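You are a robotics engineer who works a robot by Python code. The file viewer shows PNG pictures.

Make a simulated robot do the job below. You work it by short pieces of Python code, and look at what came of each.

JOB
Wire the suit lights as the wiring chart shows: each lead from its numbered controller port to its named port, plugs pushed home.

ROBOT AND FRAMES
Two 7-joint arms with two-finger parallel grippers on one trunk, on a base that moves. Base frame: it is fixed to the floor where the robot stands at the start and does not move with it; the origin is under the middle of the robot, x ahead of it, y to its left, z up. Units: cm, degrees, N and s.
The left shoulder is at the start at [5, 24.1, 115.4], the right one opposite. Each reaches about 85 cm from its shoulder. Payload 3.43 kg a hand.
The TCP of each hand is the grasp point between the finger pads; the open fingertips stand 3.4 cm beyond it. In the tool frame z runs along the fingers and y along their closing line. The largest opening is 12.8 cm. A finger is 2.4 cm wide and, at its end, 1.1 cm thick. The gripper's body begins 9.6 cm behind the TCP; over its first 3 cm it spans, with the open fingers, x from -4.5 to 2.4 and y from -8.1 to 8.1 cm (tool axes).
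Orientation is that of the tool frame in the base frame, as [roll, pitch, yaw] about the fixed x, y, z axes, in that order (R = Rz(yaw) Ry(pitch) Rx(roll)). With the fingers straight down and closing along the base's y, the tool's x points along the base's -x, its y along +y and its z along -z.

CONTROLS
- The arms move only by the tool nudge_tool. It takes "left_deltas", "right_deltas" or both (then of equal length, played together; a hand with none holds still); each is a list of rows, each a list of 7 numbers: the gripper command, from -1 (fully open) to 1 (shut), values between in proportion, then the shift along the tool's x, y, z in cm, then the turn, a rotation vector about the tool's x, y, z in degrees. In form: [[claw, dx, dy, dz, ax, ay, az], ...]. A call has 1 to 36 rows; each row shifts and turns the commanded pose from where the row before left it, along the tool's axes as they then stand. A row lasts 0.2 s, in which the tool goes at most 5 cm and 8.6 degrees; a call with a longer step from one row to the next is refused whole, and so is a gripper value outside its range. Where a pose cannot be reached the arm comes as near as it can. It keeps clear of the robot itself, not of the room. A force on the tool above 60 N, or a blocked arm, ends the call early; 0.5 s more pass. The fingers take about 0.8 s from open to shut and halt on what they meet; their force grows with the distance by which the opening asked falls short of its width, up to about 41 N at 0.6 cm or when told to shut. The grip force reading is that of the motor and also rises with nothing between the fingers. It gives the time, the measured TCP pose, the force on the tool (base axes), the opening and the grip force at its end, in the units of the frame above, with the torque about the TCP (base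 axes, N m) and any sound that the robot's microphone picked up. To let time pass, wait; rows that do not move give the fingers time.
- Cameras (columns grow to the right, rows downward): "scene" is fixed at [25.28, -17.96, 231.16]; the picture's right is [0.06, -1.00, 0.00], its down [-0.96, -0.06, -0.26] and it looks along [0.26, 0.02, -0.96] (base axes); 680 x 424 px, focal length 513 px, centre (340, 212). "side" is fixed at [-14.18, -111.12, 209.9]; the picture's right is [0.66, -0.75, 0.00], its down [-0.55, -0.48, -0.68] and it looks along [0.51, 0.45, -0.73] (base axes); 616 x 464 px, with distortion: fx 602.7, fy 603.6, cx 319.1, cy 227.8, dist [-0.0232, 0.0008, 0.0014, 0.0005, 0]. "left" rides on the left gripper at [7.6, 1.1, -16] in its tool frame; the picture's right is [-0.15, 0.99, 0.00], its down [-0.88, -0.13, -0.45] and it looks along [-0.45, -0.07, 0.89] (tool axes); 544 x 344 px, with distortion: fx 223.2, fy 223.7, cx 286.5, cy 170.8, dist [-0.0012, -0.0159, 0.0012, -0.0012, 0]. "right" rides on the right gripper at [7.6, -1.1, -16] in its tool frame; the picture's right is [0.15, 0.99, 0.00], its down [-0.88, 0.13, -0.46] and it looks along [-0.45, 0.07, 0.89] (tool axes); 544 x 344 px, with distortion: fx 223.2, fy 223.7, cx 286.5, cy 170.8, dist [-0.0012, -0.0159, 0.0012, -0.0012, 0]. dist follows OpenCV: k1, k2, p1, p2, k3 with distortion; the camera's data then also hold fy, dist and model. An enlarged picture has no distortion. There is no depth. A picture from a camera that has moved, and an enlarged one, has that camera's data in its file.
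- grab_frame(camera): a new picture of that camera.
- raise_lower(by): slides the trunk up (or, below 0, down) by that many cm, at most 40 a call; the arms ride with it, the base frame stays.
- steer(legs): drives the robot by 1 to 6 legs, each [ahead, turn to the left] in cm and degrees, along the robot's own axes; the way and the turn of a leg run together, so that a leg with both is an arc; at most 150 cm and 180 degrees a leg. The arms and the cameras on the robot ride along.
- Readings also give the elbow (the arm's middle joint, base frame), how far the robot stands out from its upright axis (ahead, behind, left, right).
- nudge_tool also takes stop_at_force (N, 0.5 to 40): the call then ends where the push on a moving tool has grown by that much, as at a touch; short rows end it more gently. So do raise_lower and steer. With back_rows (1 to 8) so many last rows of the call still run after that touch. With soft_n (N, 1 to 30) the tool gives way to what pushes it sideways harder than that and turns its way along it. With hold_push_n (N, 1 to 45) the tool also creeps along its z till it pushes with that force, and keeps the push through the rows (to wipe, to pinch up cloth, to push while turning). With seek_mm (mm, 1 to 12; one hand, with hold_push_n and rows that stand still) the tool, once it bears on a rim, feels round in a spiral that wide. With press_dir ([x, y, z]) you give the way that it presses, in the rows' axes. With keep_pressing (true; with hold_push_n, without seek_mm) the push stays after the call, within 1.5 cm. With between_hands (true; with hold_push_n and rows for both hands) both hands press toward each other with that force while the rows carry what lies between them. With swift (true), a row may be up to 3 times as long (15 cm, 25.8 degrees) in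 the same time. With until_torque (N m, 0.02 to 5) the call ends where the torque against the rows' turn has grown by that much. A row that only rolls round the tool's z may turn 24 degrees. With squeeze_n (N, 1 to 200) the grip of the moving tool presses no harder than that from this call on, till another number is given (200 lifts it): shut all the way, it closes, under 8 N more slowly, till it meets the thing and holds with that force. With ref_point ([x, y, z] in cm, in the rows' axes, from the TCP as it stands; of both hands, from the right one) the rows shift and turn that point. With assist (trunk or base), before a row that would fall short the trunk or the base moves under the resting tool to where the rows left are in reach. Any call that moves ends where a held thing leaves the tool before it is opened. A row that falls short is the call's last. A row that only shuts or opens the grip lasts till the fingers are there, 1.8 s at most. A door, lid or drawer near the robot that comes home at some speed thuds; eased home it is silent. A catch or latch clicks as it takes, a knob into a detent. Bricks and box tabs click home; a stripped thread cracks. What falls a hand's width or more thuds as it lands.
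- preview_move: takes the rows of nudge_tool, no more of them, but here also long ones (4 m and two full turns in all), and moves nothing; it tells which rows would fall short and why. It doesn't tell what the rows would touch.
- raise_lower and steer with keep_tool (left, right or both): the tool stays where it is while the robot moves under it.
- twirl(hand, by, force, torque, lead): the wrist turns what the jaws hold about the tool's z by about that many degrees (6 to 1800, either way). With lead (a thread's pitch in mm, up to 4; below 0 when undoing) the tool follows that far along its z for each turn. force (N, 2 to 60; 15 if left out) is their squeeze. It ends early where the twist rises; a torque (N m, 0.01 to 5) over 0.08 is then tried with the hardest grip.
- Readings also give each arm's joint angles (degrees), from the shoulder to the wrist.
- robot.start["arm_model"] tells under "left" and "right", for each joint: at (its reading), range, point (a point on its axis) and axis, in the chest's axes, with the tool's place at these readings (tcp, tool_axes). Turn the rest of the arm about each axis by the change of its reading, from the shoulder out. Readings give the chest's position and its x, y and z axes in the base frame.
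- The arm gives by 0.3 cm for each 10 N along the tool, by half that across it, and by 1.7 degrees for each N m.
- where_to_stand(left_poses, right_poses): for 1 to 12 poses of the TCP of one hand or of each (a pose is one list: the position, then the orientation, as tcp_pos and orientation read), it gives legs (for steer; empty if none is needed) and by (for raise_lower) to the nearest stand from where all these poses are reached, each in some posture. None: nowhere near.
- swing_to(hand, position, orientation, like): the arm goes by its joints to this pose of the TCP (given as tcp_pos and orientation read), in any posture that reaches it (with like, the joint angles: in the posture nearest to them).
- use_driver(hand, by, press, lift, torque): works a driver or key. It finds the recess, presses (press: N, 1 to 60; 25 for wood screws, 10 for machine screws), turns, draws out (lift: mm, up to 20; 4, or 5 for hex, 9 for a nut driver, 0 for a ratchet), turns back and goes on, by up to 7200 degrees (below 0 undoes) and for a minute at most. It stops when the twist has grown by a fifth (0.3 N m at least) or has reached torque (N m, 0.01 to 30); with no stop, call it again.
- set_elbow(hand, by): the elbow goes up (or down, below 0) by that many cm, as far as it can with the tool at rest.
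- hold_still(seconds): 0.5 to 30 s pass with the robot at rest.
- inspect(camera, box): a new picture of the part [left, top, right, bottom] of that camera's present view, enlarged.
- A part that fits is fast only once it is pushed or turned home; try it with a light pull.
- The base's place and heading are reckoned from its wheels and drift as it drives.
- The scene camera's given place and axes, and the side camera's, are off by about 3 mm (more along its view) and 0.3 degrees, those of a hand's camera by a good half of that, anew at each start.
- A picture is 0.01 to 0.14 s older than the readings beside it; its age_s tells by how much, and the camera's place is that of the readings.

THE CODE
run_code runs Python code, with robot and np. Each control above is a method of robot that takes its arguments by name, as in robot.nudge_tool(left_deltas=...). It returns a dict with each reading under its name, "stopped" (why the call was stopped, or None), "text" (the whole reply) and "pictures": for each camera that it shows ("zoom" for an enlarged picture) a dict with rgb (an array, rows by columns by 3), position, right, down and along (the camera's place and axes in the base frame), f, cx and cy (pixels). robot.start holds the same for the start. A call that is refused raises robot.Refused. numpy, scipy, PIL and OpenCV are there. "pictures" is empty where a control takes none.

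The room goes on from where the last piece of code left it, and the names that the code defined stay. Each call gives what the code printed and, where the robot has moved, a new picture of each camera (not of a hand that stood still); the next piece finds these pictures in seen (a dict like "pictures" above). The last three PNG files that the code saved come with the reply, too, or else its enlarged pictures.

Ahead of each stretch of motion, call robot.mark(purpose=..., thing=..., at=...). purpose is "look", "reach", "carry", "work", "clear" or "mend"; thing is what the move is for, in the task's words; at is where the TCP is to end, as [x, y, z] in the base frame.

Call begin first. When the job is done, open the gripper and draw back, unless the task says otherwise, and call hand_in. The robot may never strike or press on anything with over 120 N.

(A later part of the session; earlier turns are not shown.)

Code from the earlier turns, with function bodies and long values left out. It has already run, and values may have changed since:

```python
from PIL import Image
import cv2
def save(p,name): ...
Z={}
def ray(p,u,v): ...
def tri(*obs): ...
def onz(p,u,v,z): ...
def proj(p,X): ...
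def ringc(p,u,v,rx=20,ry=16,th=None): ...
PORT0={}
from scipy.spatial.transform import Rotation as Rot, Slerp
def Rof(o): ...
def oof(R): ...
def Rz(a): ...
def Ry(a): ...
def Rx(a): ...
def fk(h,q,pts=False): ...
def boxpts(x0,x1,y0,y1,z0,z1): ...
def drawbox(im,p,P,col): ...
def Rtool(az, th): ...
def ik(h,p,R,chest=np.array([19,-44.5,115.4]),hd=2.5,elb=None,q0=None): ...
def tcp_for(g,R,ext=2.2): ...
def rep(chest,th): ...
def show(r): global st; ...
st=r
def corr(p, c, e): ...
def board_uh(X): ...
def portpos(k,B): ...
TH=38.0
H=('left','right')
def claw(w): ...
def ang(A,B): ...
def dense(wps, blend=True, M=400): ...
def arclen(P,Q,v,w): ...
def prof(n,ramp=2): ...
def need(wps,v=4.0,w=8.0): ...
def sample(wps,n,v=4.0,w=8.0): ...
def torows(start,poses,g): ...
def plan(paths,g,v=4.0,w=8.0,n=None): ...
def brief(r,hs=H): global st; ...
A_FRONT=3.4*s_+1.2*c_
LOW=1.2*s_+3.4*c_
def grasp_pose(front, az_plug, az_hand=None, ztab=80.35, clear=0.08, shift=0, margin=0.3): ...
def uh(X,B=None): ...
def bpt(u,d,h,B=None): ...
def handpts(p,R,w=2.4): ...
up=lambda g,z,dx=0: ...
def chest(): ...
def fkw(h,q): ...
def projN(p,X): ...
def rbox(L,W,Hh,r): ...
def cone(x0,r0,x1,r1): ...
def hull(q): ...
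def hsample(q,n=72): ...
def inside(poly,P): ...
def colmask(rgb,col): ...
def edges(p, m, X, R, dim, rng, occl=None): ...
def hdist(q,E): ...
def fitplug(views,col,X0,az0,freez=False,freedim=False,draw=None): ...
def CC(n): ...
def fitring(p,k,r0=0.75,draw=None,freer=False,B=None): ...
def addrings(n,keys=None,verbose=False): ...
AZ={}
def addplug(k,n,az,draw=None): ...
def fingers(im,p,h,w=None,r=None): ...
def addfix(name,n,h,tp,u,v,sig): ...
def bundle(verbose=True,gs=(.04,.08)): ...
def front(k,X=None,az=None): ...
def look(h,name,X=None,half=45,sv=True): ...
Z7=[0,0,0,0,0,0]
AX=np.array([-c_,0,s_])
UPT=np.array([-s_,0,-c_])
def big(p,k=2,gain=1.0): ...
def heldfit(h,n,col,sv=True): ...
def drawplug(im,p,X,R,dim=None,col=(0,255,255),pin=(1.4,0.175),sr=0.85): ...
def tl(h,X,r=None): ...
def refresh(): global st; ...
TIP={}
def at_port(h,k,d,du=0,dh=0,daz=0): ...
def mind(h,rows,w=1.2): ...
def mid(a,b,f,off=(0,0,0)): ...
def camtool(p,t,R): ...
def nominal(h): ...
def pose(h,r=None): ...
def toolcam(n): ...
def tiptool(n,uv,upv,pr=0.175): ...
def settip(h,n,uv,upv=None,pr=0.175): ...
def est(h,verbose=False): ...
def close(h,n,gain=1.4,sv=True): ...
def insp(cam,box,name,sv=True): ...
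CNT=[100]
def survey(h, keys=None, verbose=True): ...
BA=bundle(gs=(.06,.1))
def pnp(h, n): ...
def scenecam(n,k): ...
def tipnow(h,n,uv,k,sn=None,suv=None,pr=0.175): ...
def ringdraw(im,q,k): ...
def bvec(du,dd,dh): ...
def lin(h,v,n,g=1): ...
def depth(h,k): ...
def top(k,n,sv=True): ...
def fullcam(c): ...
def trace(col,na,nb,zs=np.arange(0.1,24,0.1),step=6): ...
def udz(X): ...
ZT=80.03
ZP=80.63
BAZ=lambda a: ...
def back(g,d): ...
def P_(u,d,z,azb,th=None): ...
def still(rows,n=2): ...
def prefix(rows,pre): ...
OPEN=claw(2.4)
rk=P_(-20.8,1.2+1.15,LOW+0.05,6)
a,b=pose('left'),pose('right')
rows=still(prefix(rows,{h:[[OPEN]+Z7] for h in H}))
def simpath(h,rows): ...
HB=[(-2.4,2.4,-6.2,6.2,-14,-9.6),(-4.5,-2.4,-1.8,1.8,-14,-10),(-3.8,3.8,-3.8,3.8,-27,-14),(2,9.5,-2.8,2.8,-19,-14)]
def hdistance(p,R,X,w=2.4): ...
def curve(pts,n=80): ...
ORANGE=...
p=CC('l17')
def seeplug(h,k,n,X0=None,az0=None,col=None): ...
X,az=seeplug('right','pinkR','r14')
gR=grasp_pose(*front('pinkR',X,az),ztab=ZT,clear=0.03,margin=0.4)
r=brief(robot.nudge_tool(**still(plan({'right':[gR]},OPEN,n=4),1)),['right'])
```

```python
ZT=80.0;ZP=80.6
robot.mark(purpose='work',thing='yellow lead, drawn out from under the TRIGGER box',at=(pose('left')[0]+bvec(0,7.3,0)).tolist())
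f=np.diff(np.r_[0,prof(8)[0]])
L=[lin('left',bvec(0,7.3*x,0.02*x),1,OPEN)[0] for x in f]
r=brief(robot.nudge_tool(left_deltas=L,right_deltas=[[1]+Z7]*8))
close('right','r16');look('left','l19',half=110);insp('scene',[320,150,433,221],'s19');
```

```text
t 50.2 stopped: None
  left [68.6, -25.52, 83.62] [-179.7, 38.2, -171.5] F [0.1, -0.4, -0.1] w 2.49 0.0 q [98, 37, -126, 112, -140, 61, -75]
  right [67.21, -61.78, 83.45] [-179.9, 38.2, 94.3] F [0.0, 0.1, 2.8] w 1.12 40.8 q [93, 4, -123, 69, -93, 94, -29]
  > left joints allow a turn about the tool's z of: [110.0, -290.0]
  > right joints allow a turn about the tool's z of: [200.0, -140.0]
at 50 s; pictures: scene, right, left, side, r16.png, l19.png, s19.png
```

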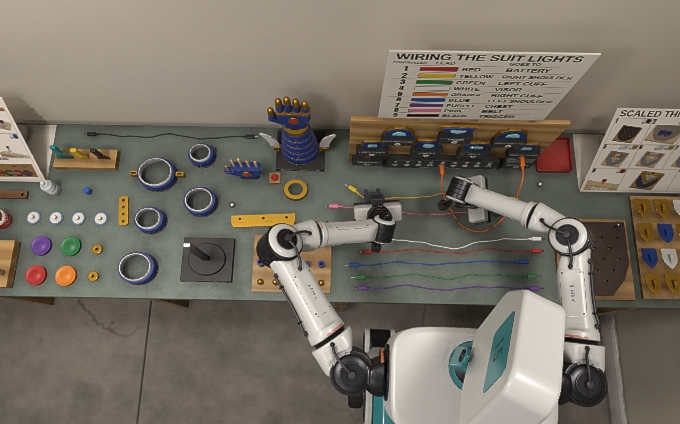

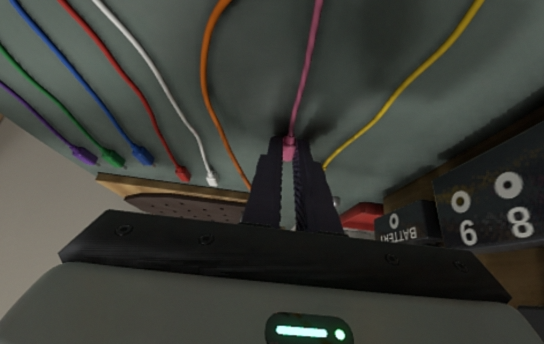

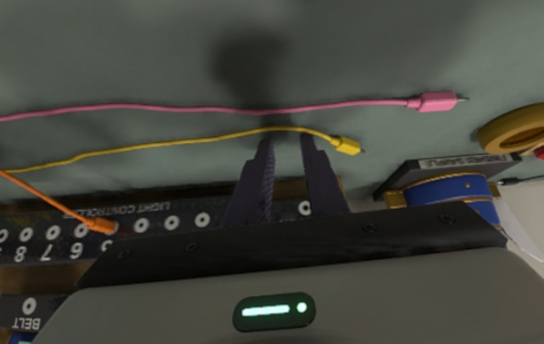

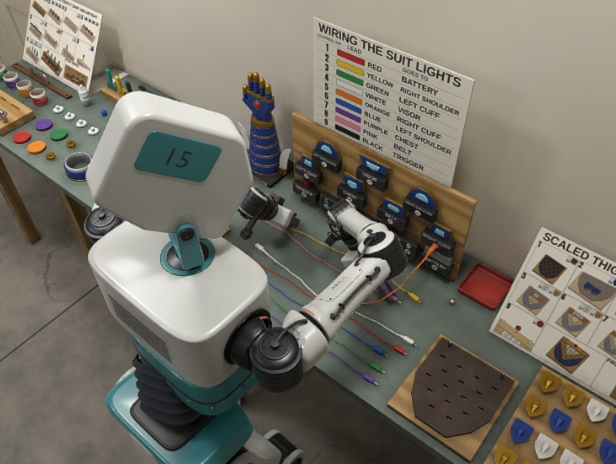

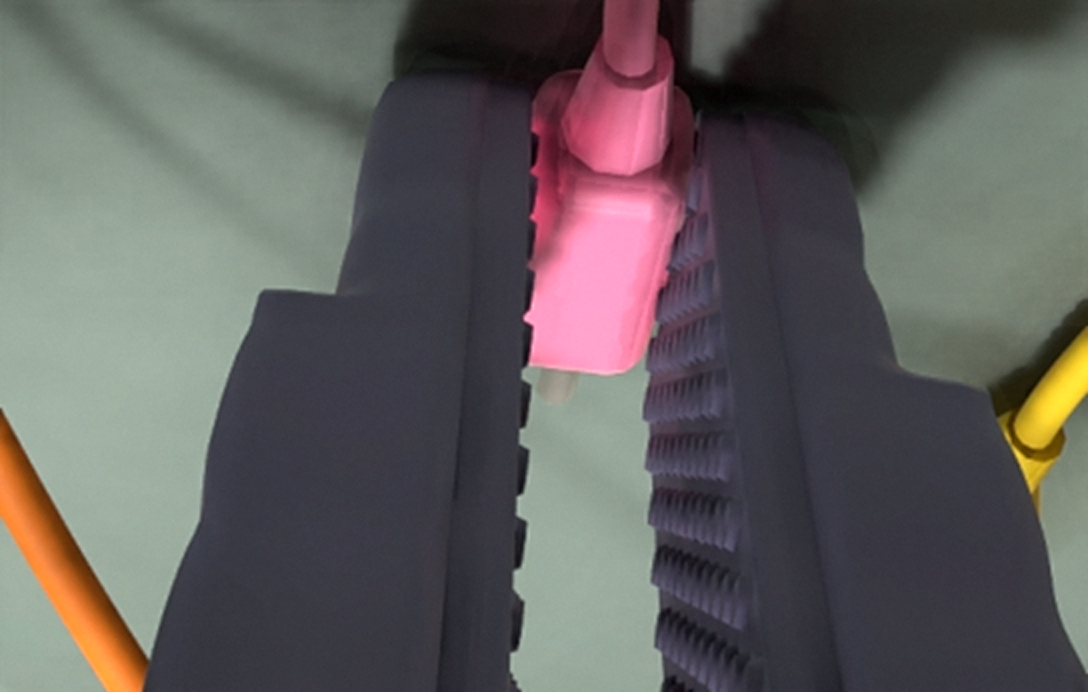

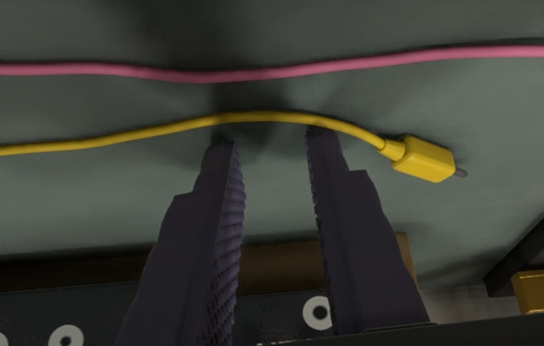

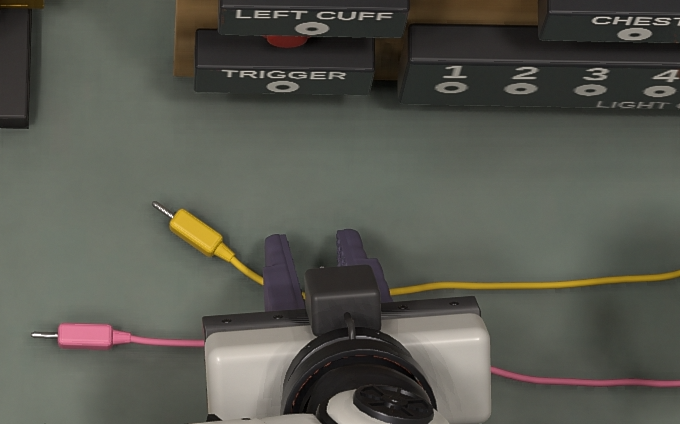

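```python
BA['zp']=ZP
UV={}
def settip(h,n,uv,upv=None,pr=0.175):
    if upv is None:
        t,R=pose(h);upv=ZP-t[2]-(R@AX)[2]*2.0
    TIP[h]=tiptool(n,uv,upv,pr);UV[h]=uv
    print(h,'tip along,y,up',np.round([TIP[h]@AX,TIP[h][1],TIP[h]@UPT],2),'front of plug beyond finger',round(TIP[h]@AX-1.4-A_FRONT,2))
settip('right','r16',(556,386))
p=CC('s19');X0=onz(p,195,232,ZP);Xy,azy=seeplug('left','yelL','l19',X0,BAZ(50))
gL=grasp_pose(*front('yelL',Xy,azy),ztab=ZT,clear=0.06,margin=0.4)
a,b=pose('left'),pose('right');pR=at_port('right','8',1.2)
rows=still(plan({'left':[(a[0]+bvec(0,-0.8,2.5),a[1]),up(back(gL,3),2.5),back(gL,3.5)],
           'right':[back(b,4.5),up(at_port('right','8',6,du=1,daz=-35),2),at_port('right','8',4),pR]},{'left':OPEN,'right':1},v=3,w=7))
print(len(rows['left_deltas']),[mind(h,rows[h+'_deltas'],2.4) for h in H],robot.preview_move(**rows)['text'])
print([round(float(hdistance(p,R,ORANGE,1.2).min()),1) for p,R in simpath('right',rows['right_deltas'])])
robot.mark(purpose='carry',thing='pink lead to port 8',at=pR[0].tolist())
r=brief(robot.nudge_tool(**rows))
look('left','l20',X=Xy);survey('right');close('right','r17');a=tipnow('right','r17',UV['right'],'8');depth('right','8');top('8','s20');
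```

```text
right tip along,y,up [ 4.96 -0.   -2.85] front of plug beyond finger 0.52
yelL u,d [-26.77   6.55] az_b 54.5 moved [-0.06  0.02] err 0.47 59
19 [(np.float64(5.02), np.float64(0.67)), (np.float64(3.12), np.float64(0.79))] every row is in reach
[1.7, 1.7, 2.8, 3.5, 4.4, 5.2, 6.1, 7.0, 8.0, 7.9, 7.8, 7.8, 7.8, 7.7, 7.3, 7.3, 6.8, 6.8, 6.8]
t 54.1 stopped: None
  left [69.21, -22.66, 86.09] [179.7, 37.6, -123.0] F [0.0, 0.0, -0.5] w 2.49 0.0 q [96, 22, -118, 92, -115, 88, -49]
  right [73.7, -56.49, 87.91] [179.5, 38.0, -177.6] F [0.4, 0.7, -0.8] w 1.12 40.7 q [106, 25, -128, 102, -126, 51, -84]
  > left joints allow a turn about the tool's z of: [130.0, -250.0]
  > right joints allow a turn about the tool's z of: [310.0, -100.0]
right [('BATTERY', [-0.03, -0.12]), ('9', [-0.04, -0.1]), ('6', [-0.05, -0.1]), ('1', [-0.06, -0.09]), ('2', [-0.06, -0.09]), ('3', [-0.05, -0.09]), ('4', [-0.05, -0.09])]
right 7 rings; by hand camera and table height: du,d,dh [0.14 1.06 0.15]
right 8 tip du,d,dh [0.1  1.08 0.05]
at 54 s; pictures: scene, right, left, side, l20.png, r17.png, s20.png
```

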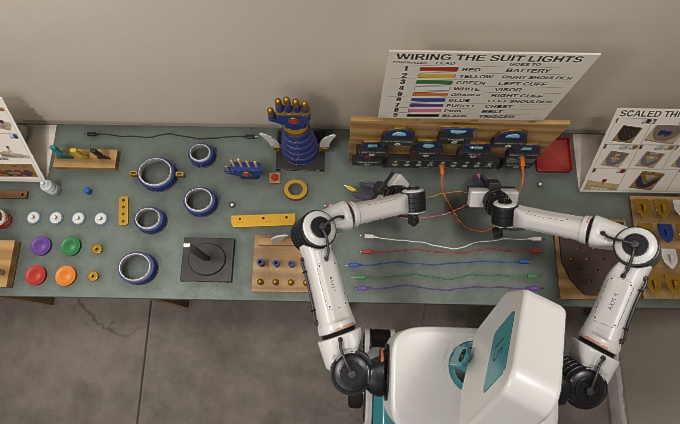

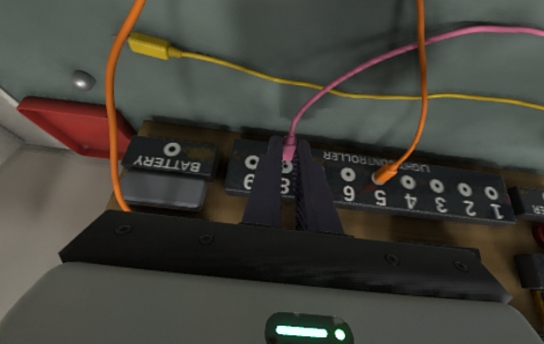

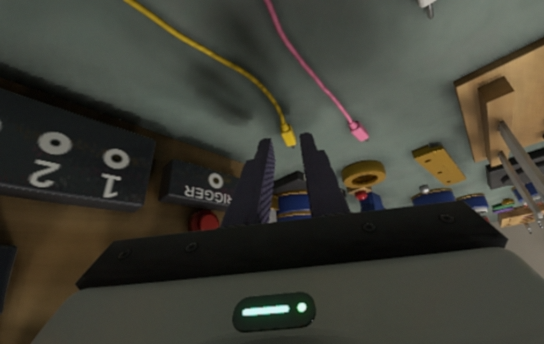

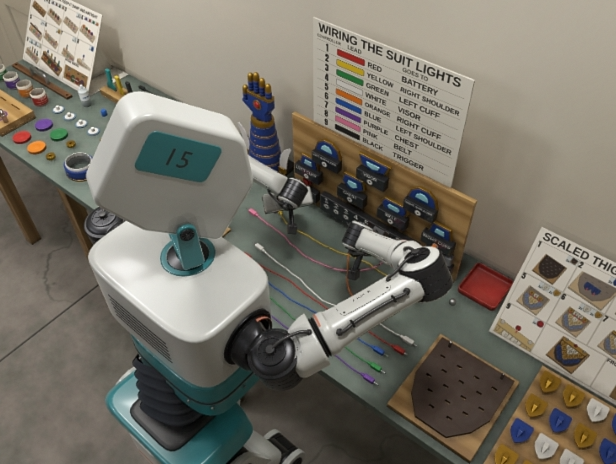

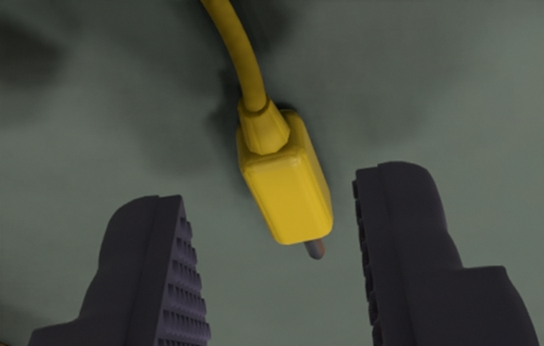

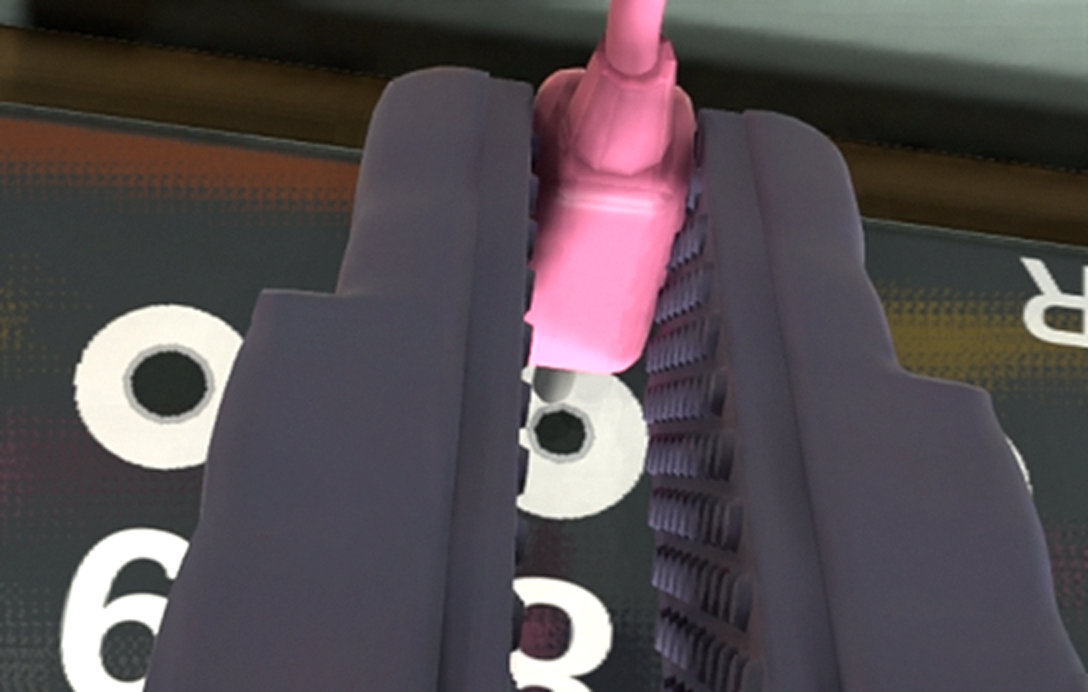

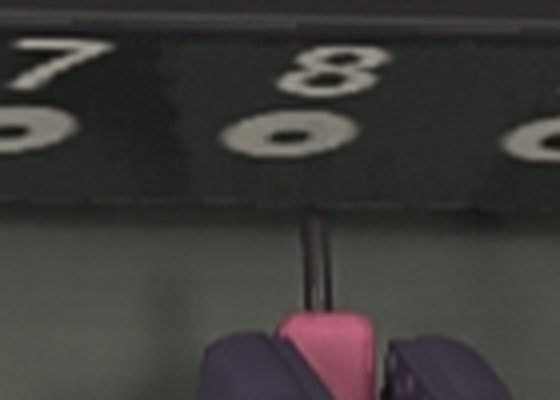

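```python
def crop2scene(n,k,uv):
    c=np.round(projN(Z[n],PORT0[k])).astype(int);return (c[0]-70+(uv[0]+.5)/4-.5,c[1]-35+(uv[1]+.5)/4-.5)
a=tipnow('right','r17',UV['right'],'8','s20',crop2scene('s20','8',(316,224)))
Xy,azy=seeplug('left','yelL','l20',Xy,azy)
gL=grasp_pose(*front('yelL',Xy,azy),ztab=ZT,clear=0.08,margin=0.4)
def nm(h): 
    CNT[0]+=1;return h[0]+str(CNT[0])
def offset(h,k,pr=0.175):
    survey(h,verbose=False);n=nm(h);close(h,n,sv=False);return tipnow(h,n,UV[h],k,pr=pr)
def push(h,k,a,name,pinlen=1.4,F=24):
    robot.mark(purpose='work',thing=name,at=at_port(h,k,-pinlen)[0].tolist())
    D=a[1]+pinlen+1.7
    rows=lin(h,bvec(-a[0],-min(0.12,max(a[1]-0.1,0)),-a[2]),1)+lin(h,bvec(0,-D,0),int(np.ceil(D/0.3)))
    r=brief(robot.nudge_tool(**{h+'_deltas':rows},stop_at_force=F),[h]);d=depth(h,k)
    return 'snap' in r['text'],d
rows=plan({'left':[gL]},OPEN,n=4);rows['right_deltas']=lin('right',bvec(-a[0],0.35-a[1],-a[2]),4)
robot.mark(purpose='reach',thing='yellow lead, left plug',at=gL[0].tolist())
r=brief(robot.nudge_tool(**still(rows,1)));print(udz(pose('left')[0]).round(2),udz(gL[0]).round(2))
a=offset('right','8')
assert abs(a[0])<0.35 and abs(a[2])<0.35
print(push('right','8',a,'pink lead into port 8'))
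close('left','l21');top('8','s21');
```

```text
right 7 rings; by hand camera and table height: du,d,dh [0.14 1.06 0.15]
   with the scene camera [0.18 1.11 0.19] [0.041, 0.041] tip along,y,up [ 4.91 -0.01 -2.82] before [ 4.96 -0.   -2.85]
yelL u,d [-27.05   6.54] az_b 61.5 moved [-0.    0.29] err 0.2 59
t 55.3 stopped: None
  left [70.52, -20.63, 83.49] [179.9, 37.9, -115.3] F [0.3, 0.2, -0.7] w 2.49 0.0 q [92, 20, -118, 83, -114, 87, -47]
  right [74.41, -56.03, 87.88] [179.5, 38.0, -177.6] F [0.0, -0.1, 0.3] w 1.09 41.8 q [106, 24, -127, 100, -126, 51, -85]
  > left joints allow a turn about the tool's z of: [130.0, -240.0]
  > right joints allow a turn about the tool's z of: [310.0, -100.0]
[-25.36   7.52   3.49] [-25.26   7.51   3.5 ]
right 7 rings; by hand camera and table height: du,d,dh [-0.24  0.41 -0.01]
t 58.3 stopped: stopped in row 12 (right hand): the force on the tool changed by as much as was asked; the commanded pose now lies on the row's line, as far along as the tool got
  right [76.26, -56.08, 87.82] [179.6, 37.2, -177.5] F [-5.8, 0.1, 1.6] w 1.09 41.5 q [103, 24, -124, 94, -123, 51, -92]
  > right joints allow a turn about the tool's z of: [310.0, -90.0]
  > heard: snap
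  > stopped in row 12 (right hand): the force on the tool changed by as much as was asked; the commanded pose now lies on the row's line, as far along as the tool got
right 8 tip du,d,dh [-0.07 -1.43 -0.1 ]
(True, array([-0.07354263, -1.43447653, -0.10129884]))
at 58 s; pictures: scene, right, left, side, l21.png, s21.png
```

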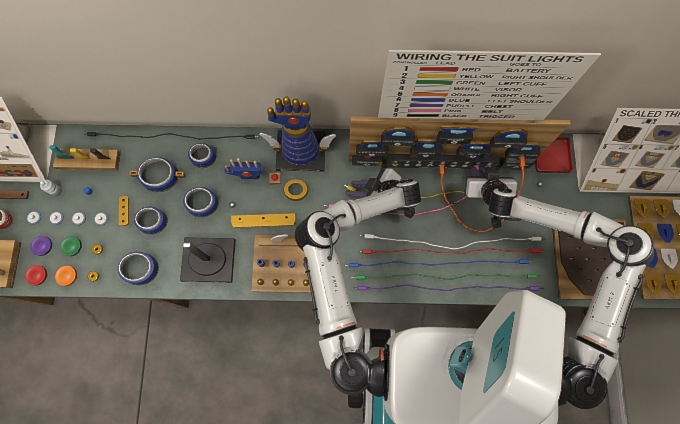

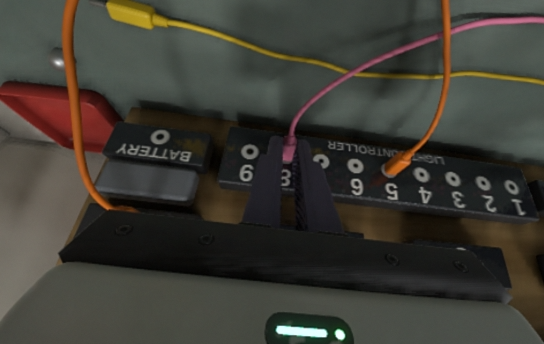

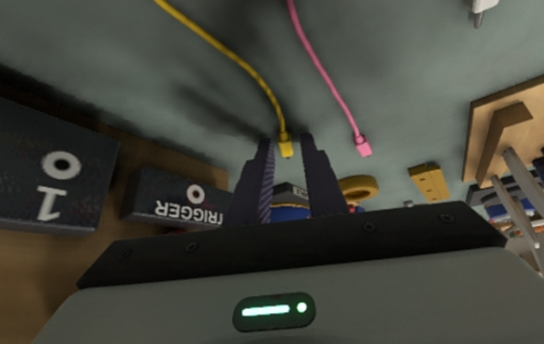

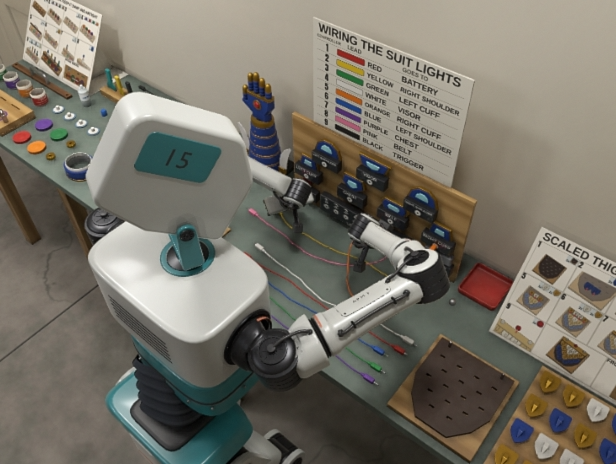

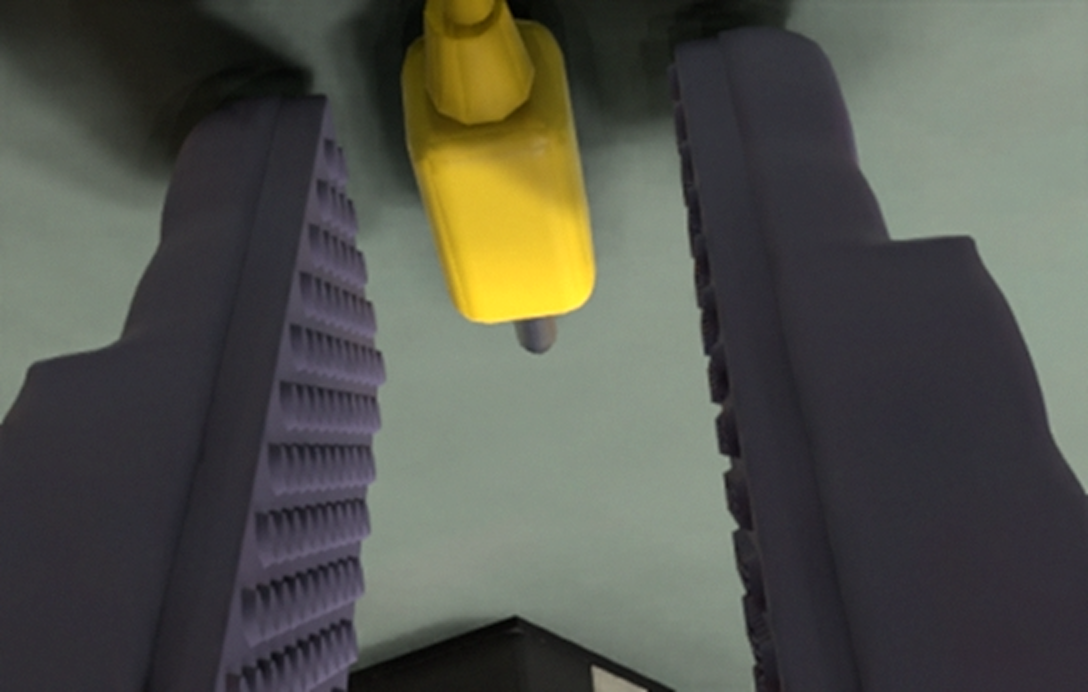

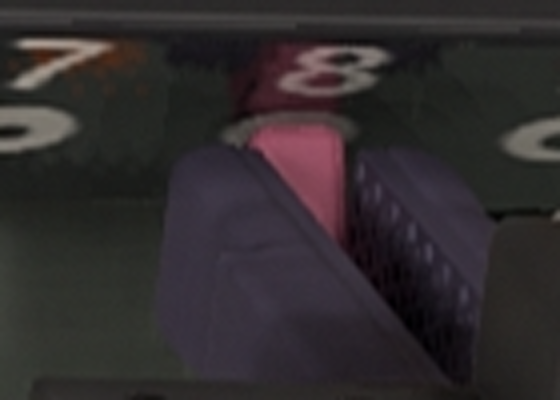

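```python
def pullrows(h):
    f=np.array(st[h+'_contact_force'])@bvec(0,1,0);return lin(h,bvec(0,float(np.clip((f+2.0)/21,0.05,0.42)),0),2)+[[1]+Z7]*2
robot.mark(purpose='work',thing='pink lead, light pull at port 8',at=pose('right')[0].tolist())
r=brief(robot.nudge_tool(left_deltas=[[1]+Z7]*4,right_deltas=pullrows('right')));depth('right','8')
close('left','l22')
look('right','r18',X=BA['pl']['yelR'],sv=False);Xr,azr=seeplug('right','yelR','r18')
gR=grasp_pose(*front('yelR',Xr,azr),BAZ(-86),ztab=ZT,clear=0.08,margin=0.4)
b=pose('right')
rows=plan({'right':[back(b,5.5),P_(13.5,9.5,12.5,-50),back(gR,7.5),back(gR,3.5)]},claw(2.7),v=3,w=7.5)
print(len(rows['right_deltas']),mind('right',rows['right_deltas'],2.7),[round(float(hdistance(p,R,ORANGE).min()),1) for p,R in simpath('right',rows['right_deltas'])],robot.preview_move(**rows)['text'])
def release(hs,name):
    robot.mark(purpose='clear',thing=name,at=back(pose(hs[0]),5)[0].tolist())
    r=robot.nudge_tool(**{h+'_deltas':[[OPEN]+Z7] for h in hs});brief(r,[])
```

```text
t 59.2 stopped: None
  left [70.42, -20.68, 83.46] [-180.0, 37.9, -115.3] F [-0.4, -0.9, 0.8] w 1.1 41.2 q [92, 20, -118, 83, -115, 87, -47]
  right [76.24, -56.17, 87.74] [179.5, 38.3, -177.6] F [1.7, 0.4, 0.2] w 1.09 41.0 q [103, 24, -124, 96, -125, 51, -90]
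  > left joints allow a turn about the tool's z of: [130.0, -240.0]
  > right joints allow a turn about the tool's z of: [310.0, -90.0]
right 8 tip du,d,dh [-0.07 -1.42 -0.15]
yelR u,d [22.3   8.99] az_b -99.1 moved [-0.09  0.09] err 0.56 54
17 (np.float64(1.03), np.float64(2.84)) [6.3, 7.5, 7.4, 7.0, 6.6, 6.1, 5.3, 4.5, 3.9, 3.3, 2.8, 2.3, 2.0, 1.8, 1.7, 1.4, 1.1] every row is in reach
at 59 s; pictures: scene, left, side, l22.png
```

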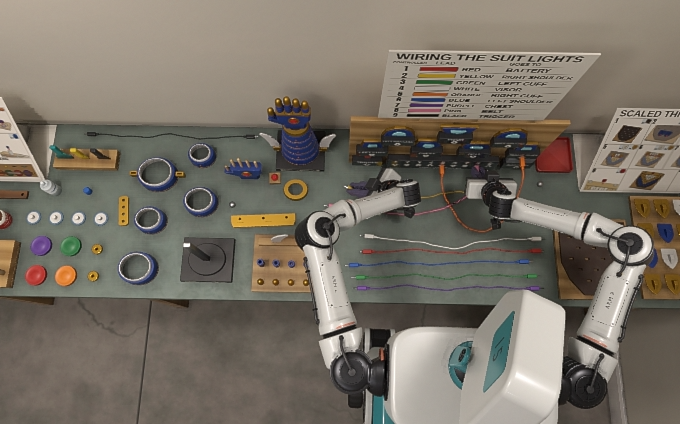

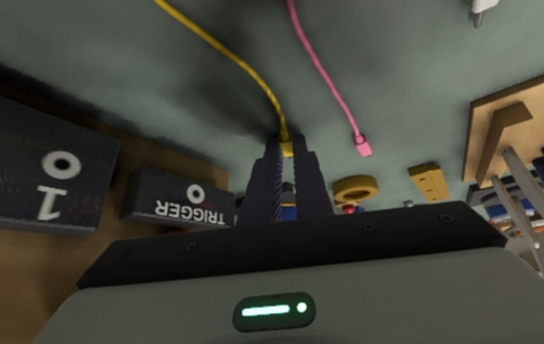

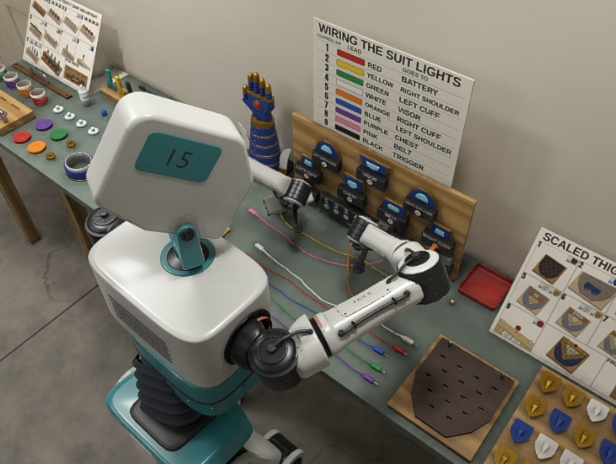

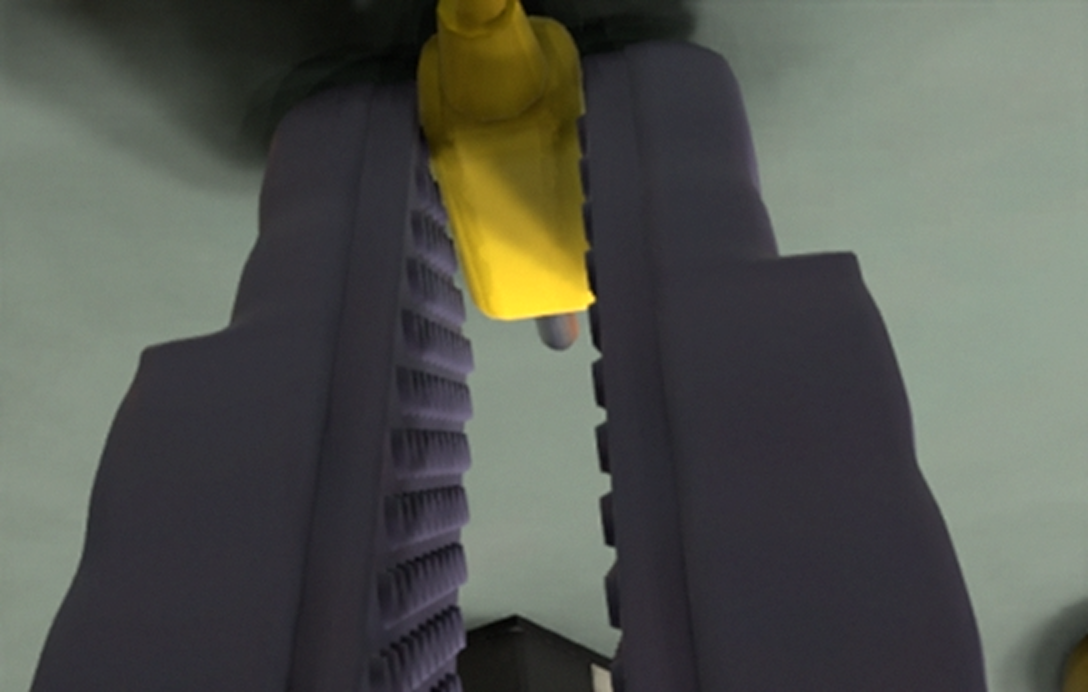

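```python
settip('left','l22',(558,331))
release(['right'],'pink lead')
robot.mark(purpose='reach',thing='yellow lead, right plug',at=gR[0].tolist())
r=brief(robot.nudge_tool(**still(rows,1)),['right'])
look('right','r19',X=Xr);Xr,azr=seeplug('right','yelR','r19',Xr,azr)
gR=grasp_pose(*front('yelR',Xr,azr),BAZ(-86),ztab=ZT,clear=0.1,margin=0.4)
r=brief(robot.nudge_tool(**still(plan({'right':[gR]},claw(2.7),n=4),1)),['right']);print(udz(pose('right')[0]).round(2),udz(gR[0]).round(2))
def inhand(h,col,n=None,X0=None,az0=None):
    n=n or nm(h);close(h,n,sv=False);t,R=pose(h);a=R@AX;az=np.degrees(np.arctan2(a[1],a[0]))
    if X0 is None: X0=t+a*(A_FRONT+0.4-1.4)
    X0=np.array(X0);X0[2]=ZP;x,e,m=fitplug([CC(n)],col,X0,az if az0 is None else az0);c=R.T@(x[:3]-t)
    print(h,'before closing: front beyond finger',round(c@AX+1.4-A_FRONT,2),'y',round(c[1],2),'yaw',round(x[3]-az,1),'tips above table',round(t[2]-LOW-ZT,2),'err',round(e,2),m)
    return c@AX+1.4-A_FRONT,c[1],t[2]-LOW-ZT,e
o=inhand('right','yel',X0=Xr,az0=azr)
if 0.1<o[0]<0.8 and abs(o[1])<0.6 and o[2]<0.25:
    r=brief(robot.nudge_tool(right_deltas=[[1]+Z7]),['right'])
close('right','r20')
```

```text
left tip along,y,up [ 4.66  0.05 -2.91] front of plug beyond finger 0.22
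t 60.0 stopped: None
  > right joints allow a turn about the tool's z of: [310.0, -90.0]
t 63.8 stopped: None
  right [70.78, -64.15, 86.38] [-179.5, 38.2, 97.3] F [0.1, 0.3, -0.4] w 2.67 0.0 q [94, 7, -119, 64, -98, 96, -39]
  > right joints allow a turn about the tool's z of: [210.0, -130.0]
yelR u,d [22.21  8.97] az_b -98.6 moved [0.02 0.09] err 0.32 59
t 65.0 stopped: None
  right [71.02, -66.2, 83.53] [179.9, 38.2, 96.5] F [0.9, 0.0, 0.0] w 2.67 0.0 q [91, 9, -121, 64, -100, 92, -38]
  > right joints allow a turn about the tool's z of: [210.0, -130.0]
[20.23  9.14  3.49] [20.19  8.98  3.52]
right before closing: front beyond finger 0.23 y 0.04 yaw -12.3 tips above table 0.07 err 0.52 58
t 65.7 stopped: None
  right [71.01, -66.17, 83.58] [179.9, 38.1, 96.5] F [-0.3, -0.8, 1.5] w 1.1 40.8 q [91, 9, -121, 64, -100, 92, -38]
  > right joints allow a turn about the tool's z of: [210.0, -130.0]
at 66 s; pictures: scene, right, side, r19.png, r20.png
```

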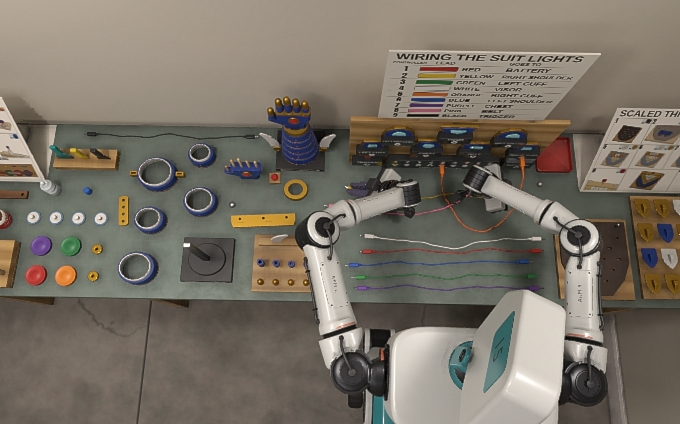

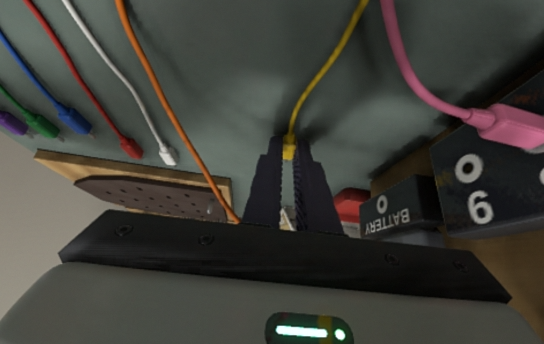

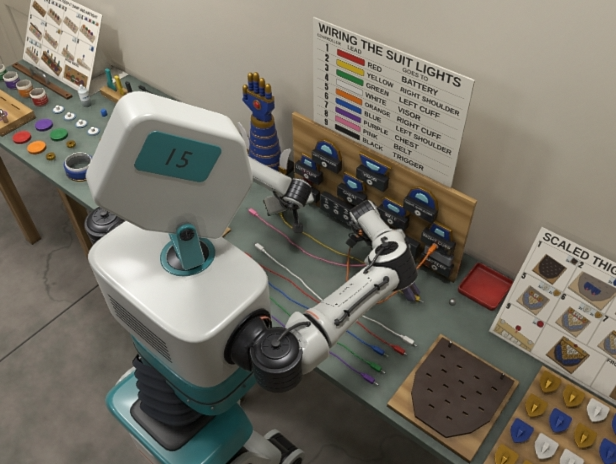

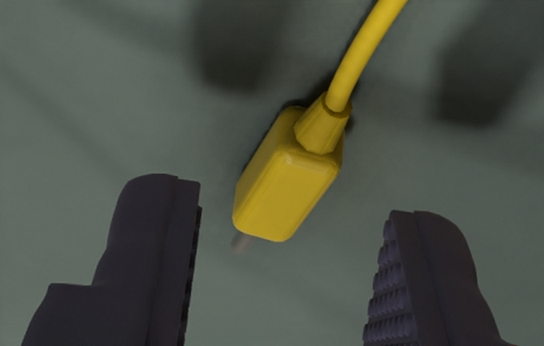

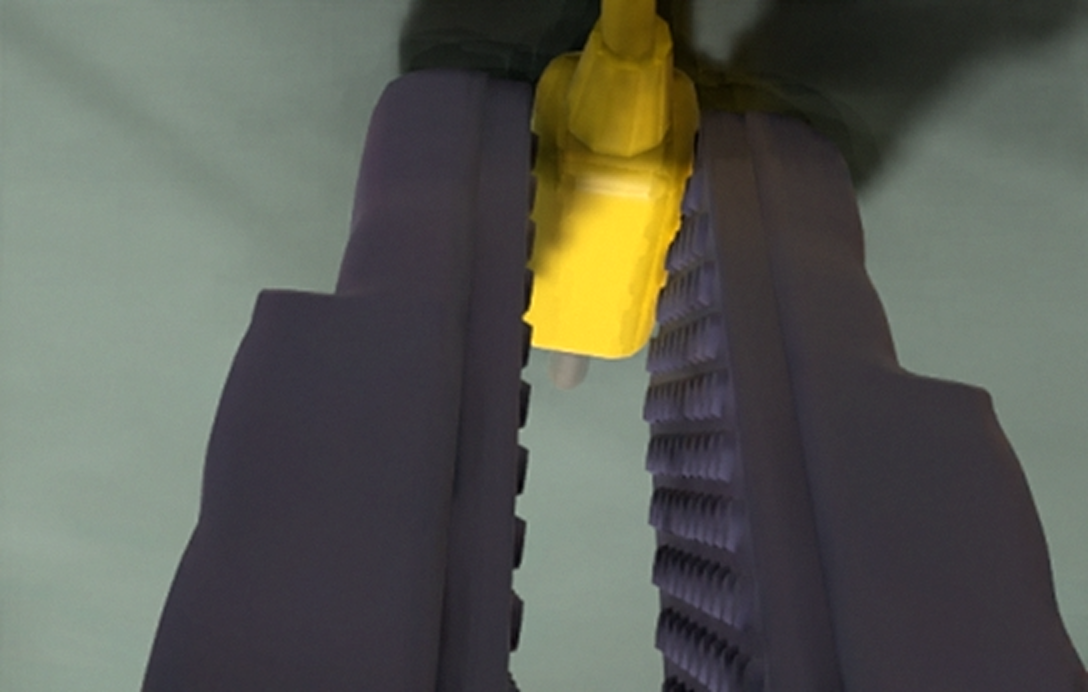

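```python
settip('right','r20',(567,370))
pL,pR=at_port('left','2',1.3),at_port('right','RSH',1.3)
a,b=pose('left'),pose('right')
rows=still(plan({'left':[up(a,3.5,-0.5),up(at_port('left','2',6,du=-3,daz=20),1.5),at_port('left','2',4),pL],
           'right':[back(b,8),P_(14,10.5,17,-50),at_port('right','RSH',4.5,daz=-5,dh=-.5),pR]},1,v=3.2,w=7))
print(len(rows['left_deltas']),[mind(h,rows[h+'_deltas']) for h in H],robot.preview_move(**rows)['text'])
print([round(float(hdistance(p,R,ORANGE,1.2).min()),1) for p,R in simpath('right',rows['right_deltas'])])
robot.mark(purpose='carry',thing='yellow lead to port 2 and RIGHT SHOULDER',at=pR[0].tolist())
r=brief(robot.nudge_tool(**rows))
def look_ports(d):
    ims=[];tops=[];out={}
    for h,(k,pr) in d.items():
        survey(h,verbose=False);n=nm(h);close(h,n,sv=False);a=tipnow(h,n,UV[h],k,pr=pr);depth(h,k)
        im,q=big(pnp(h,n)[0],2,1.3);ringdraw(im,q,k);cv2.circle(im,tuple(int(x) for x in UV[h]),int(pr*112),(0,255,0),1,cv2.LINE_AA)
        sn=nm('scene');ims.append(np.vstack([im[200:600,280:840],top(k,sn,False)]));out[h]=(n,sn,k,pr,a)
    Image.fromarray(np.hstack(ims)).save('o.png');return out
LP=look_ports({'left':('2',0.175),'right':('RSH',0.175)})
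```

```text
right tip along,y,up [ 4.83  0.07 -2.95] front of plug beyond finger 0.39
19 [(np.float64(2.92), np.float64(0.82)), (np.float64(3.09), np.float64(0.96))] every row is in reach
[1.4, 1.4, 1.9, 2.0, 2.3, 3.0, 3.9, 4.9, 5.8, 6.3, 6.9, 7.4, 8.0, 8.5, 9.1, 9.1, 9.0, 9.0, 9.0]
t 69.6 stopped: None
  left [72.61, -35.45, 87.97] [-179.9, 38.1, -177.2] F [0.3, 0.7, 0.2] w 1.1 41.2 q [100, 22, -119, 100, -127, 61, -84]
  right [74.1, -60.87, 103.85] [179.7, 38.3, -177.7] F [-0.3, 0.0, 0.2] w 1.09 40.8 q [117, 38, -112, 105, -106, 64, -110]
  > left joints allow a turn about the tool's z of: [100.0, -300.0]
  > right joints allow a turn about the tool's z of: [290.0, -60.0]
left 7 rings; by hand camera and table height: du,d,dh [0.04 1.35 0.06]
left 2 tip du,d,dh [0.   1.38 0.03]
right 12 rings; by hand camera and table height: du,d,dh [0.03 1.   0.24]
right RSH tip du,d,dh [0.02 1.   0.14]
at 70 s; pictures: scene, right, left, side, o.png
```

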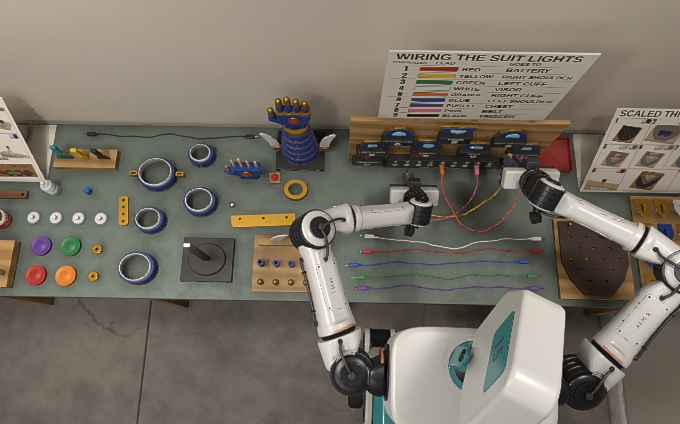

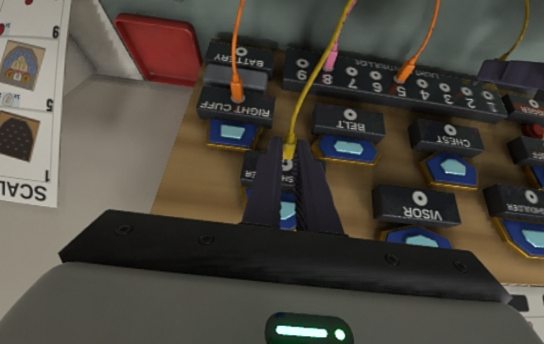

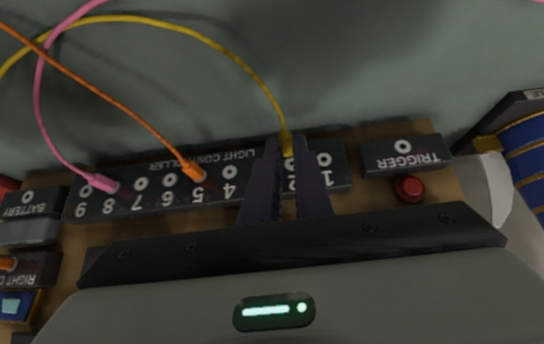

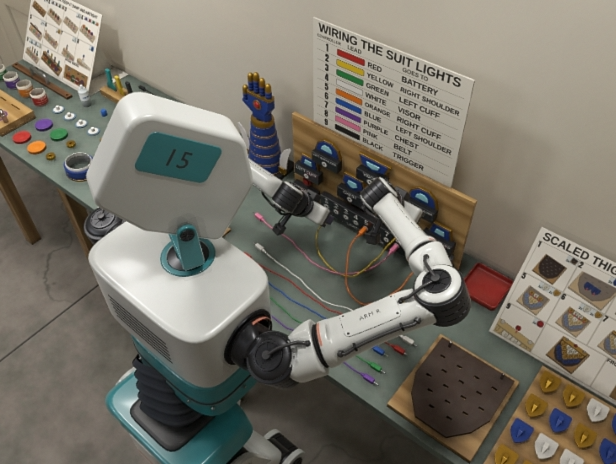

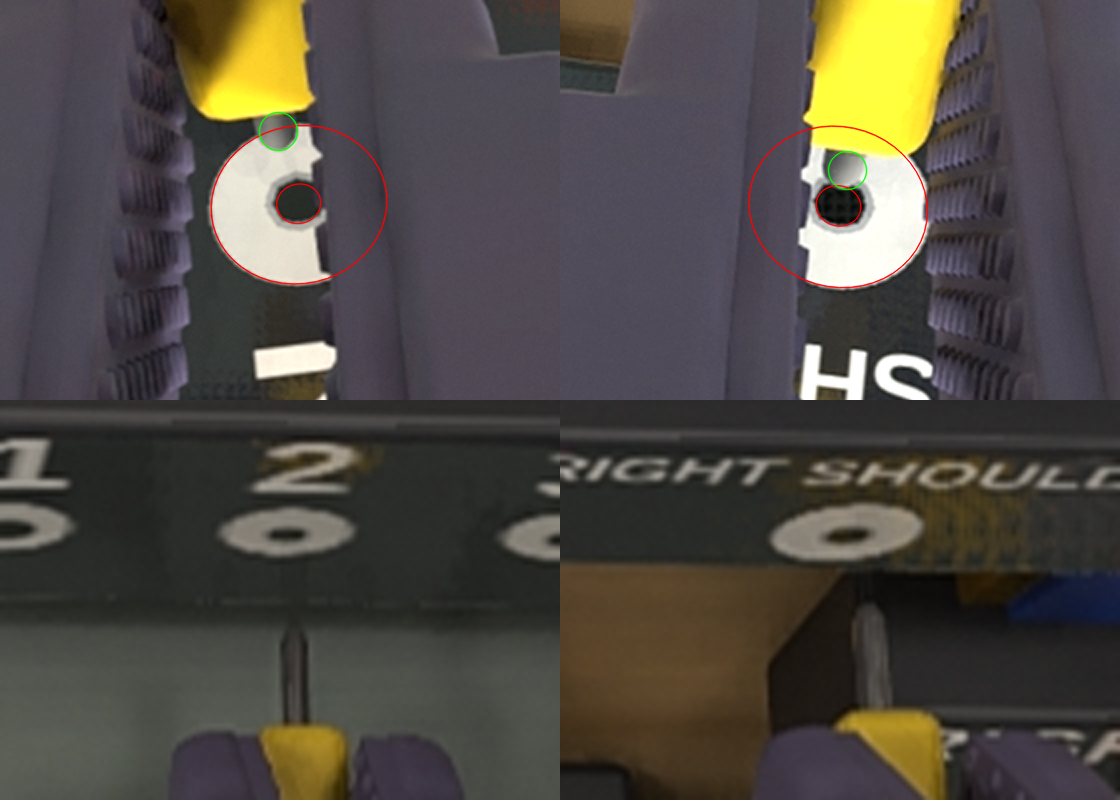

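```python
def finish(LP,suv,name,pinlen=1.4):
    A={}
    for h,(n,sn,k,pr,a) in LP.items():
        A[h]=tipnow(h,n,UV[h],k,sn,crop2scene(sn,k,suv[h]),pr=pr) if suv.get(h) is not None else a
        assert abs(A[h][0])<0.7 and abs(A[h][2])<0.7
    h0=list(LP)[0];robot.mark(purpose='work',thing=name+' into '+' and '.join(v[2] for v in LP.values()),at=at_port(h0,LP[h0][2],-pinlen)[0].tolist())
    rows={h+'_deltas':lin(h,bvec(-0.6*a[0],0.4-a[1],-0.6*a[2]),3) for h,a in A.items()}
    brief(robot.nudge_tool(**still(rows,1)),[])
    ok=True
    for h,(n,sn,k,pr,a) in LP.items():
        a=offset(h,k,pr)
        if abs(a[0])>0.35 or abs(a[2])>0.35: print('too far off');ok=False;break
        snap,d=push(h,k,a,name+' into '+k,pinlen)
        if not snap: ok=False;break
    if ok:
        robot.mark(purpose='work',thing=name+', light pull',at=pose(h0)[0].tolist())
        r=brief(robot.nudge_tool(**{h+'_deltas':pullrows(h) for h in LP}),list(LP))
        for h,v in LP.items(): depth(h,v[2])
    Image.fromarray(np.hstack([top(v[2],nm('scene'),False) for v in LP.values()])).save('o.png');return ok
_b=brief
def brief(r,hs=H):
    global st
    st={**st,**{k:v for k,v in r.items() if k!='pictures'}}
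    print('t',r['time_s'],'stopped:',(r['stopped'] or '')[:75])
    for h in hs:
        print(' ',h,r[h+'_tcp_pos'],r[h+'_orientation'],'F',r[h+'_contact_force'],'w',r[h+'_grip_width'],'q',np.round(r[h+'_joint angles']).astype(int).tolist())
    known=('time_s','left_','right_','trunk travel','robot x','stands out','chest','left joints allow','right joints allow','stopped in')
    for l in r['text'].split('\n'):
        if not l.startswith(known): print('  >',l)
    return r
print(finish(LP,{'left':(294,235),'right':(309,212)},'yellow lead'))
insp('scene',[320,150,560,300],'s22');
```

```text
left 7 rings; by hand camera and table height: du,d,dh [0.04 1.35 0.06]
   with the scene camera [ 0.06  1.19 -0.03] [0.017, 0.017] tip along,y,up [ 4.82  0.04 -3.  ] before [ 4.66  0.05 -2.91]
right 12 rings; by hand camera and table height: du,d,dh [0.03 1.   0.24]
   with the scene camera [0.07 0.89 0.22] [0.049, 0.049] tip along,y,up [ 4.92  0.07 -3.  ] before [ 4.83  0.07 -2.95]
t 70.7 stopped: 
left 7 rings; by hand camera and table height: du,d,dh [0.01 0.42 0.05]
t 73.8 stopped: stopped in row 13 (left hand): the force on the tool changed by as much as 
  left [75.51, -35.33, 88.04] [179.6, 37.2, -177.4] F [-6.0, 2.3, 2.6] w 1.07 q [99, 20, -118, 93, -123, 59, -90]
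  > heard: snap
left 2 tip du,d,dh [-0.05 -1.45 -0.09]
right 10 rings; by hand camera and table height: du,d,dh [ 0.02  0.6  -0.  ]
t 77.0 stopped: stopped in row 13 (right hand): the force on the tool changed by as much as
  right [76.49, -60.66, 103.82] [180.0, 36.9, -177.3] F [-6.2, -0.4, 1.3] w 1.09 q [115, 36, -111, 97, -104, 63, -115]
  > heard: snap
right RSH tip du,d,dh [-0.09 -1.41 -0.06]
t 77.8 stopped: 
  left [75.47, -35.3, 87.99] [-180.0, 38.0, -177.2] F [1.9, -3.1, 1.7] w 1.07 q [99, 21, -118, 94, -125, 59, -88]
  right [76.39, -60.7, 103.71] [179.8, 38.3, -177.2] F [0.9, 2.1, 0.7] w 1.09 q [115, 36, -111, 99, -106, 63, -113]
left 2 tip du,d,dh [-0.08 -1.56 -0.07]
right RSH tip du,d,dh [-0.12 -1.45 -0.08]
True
at 78 s; pictures: scene, right, left, side, o.png, s22.png
```

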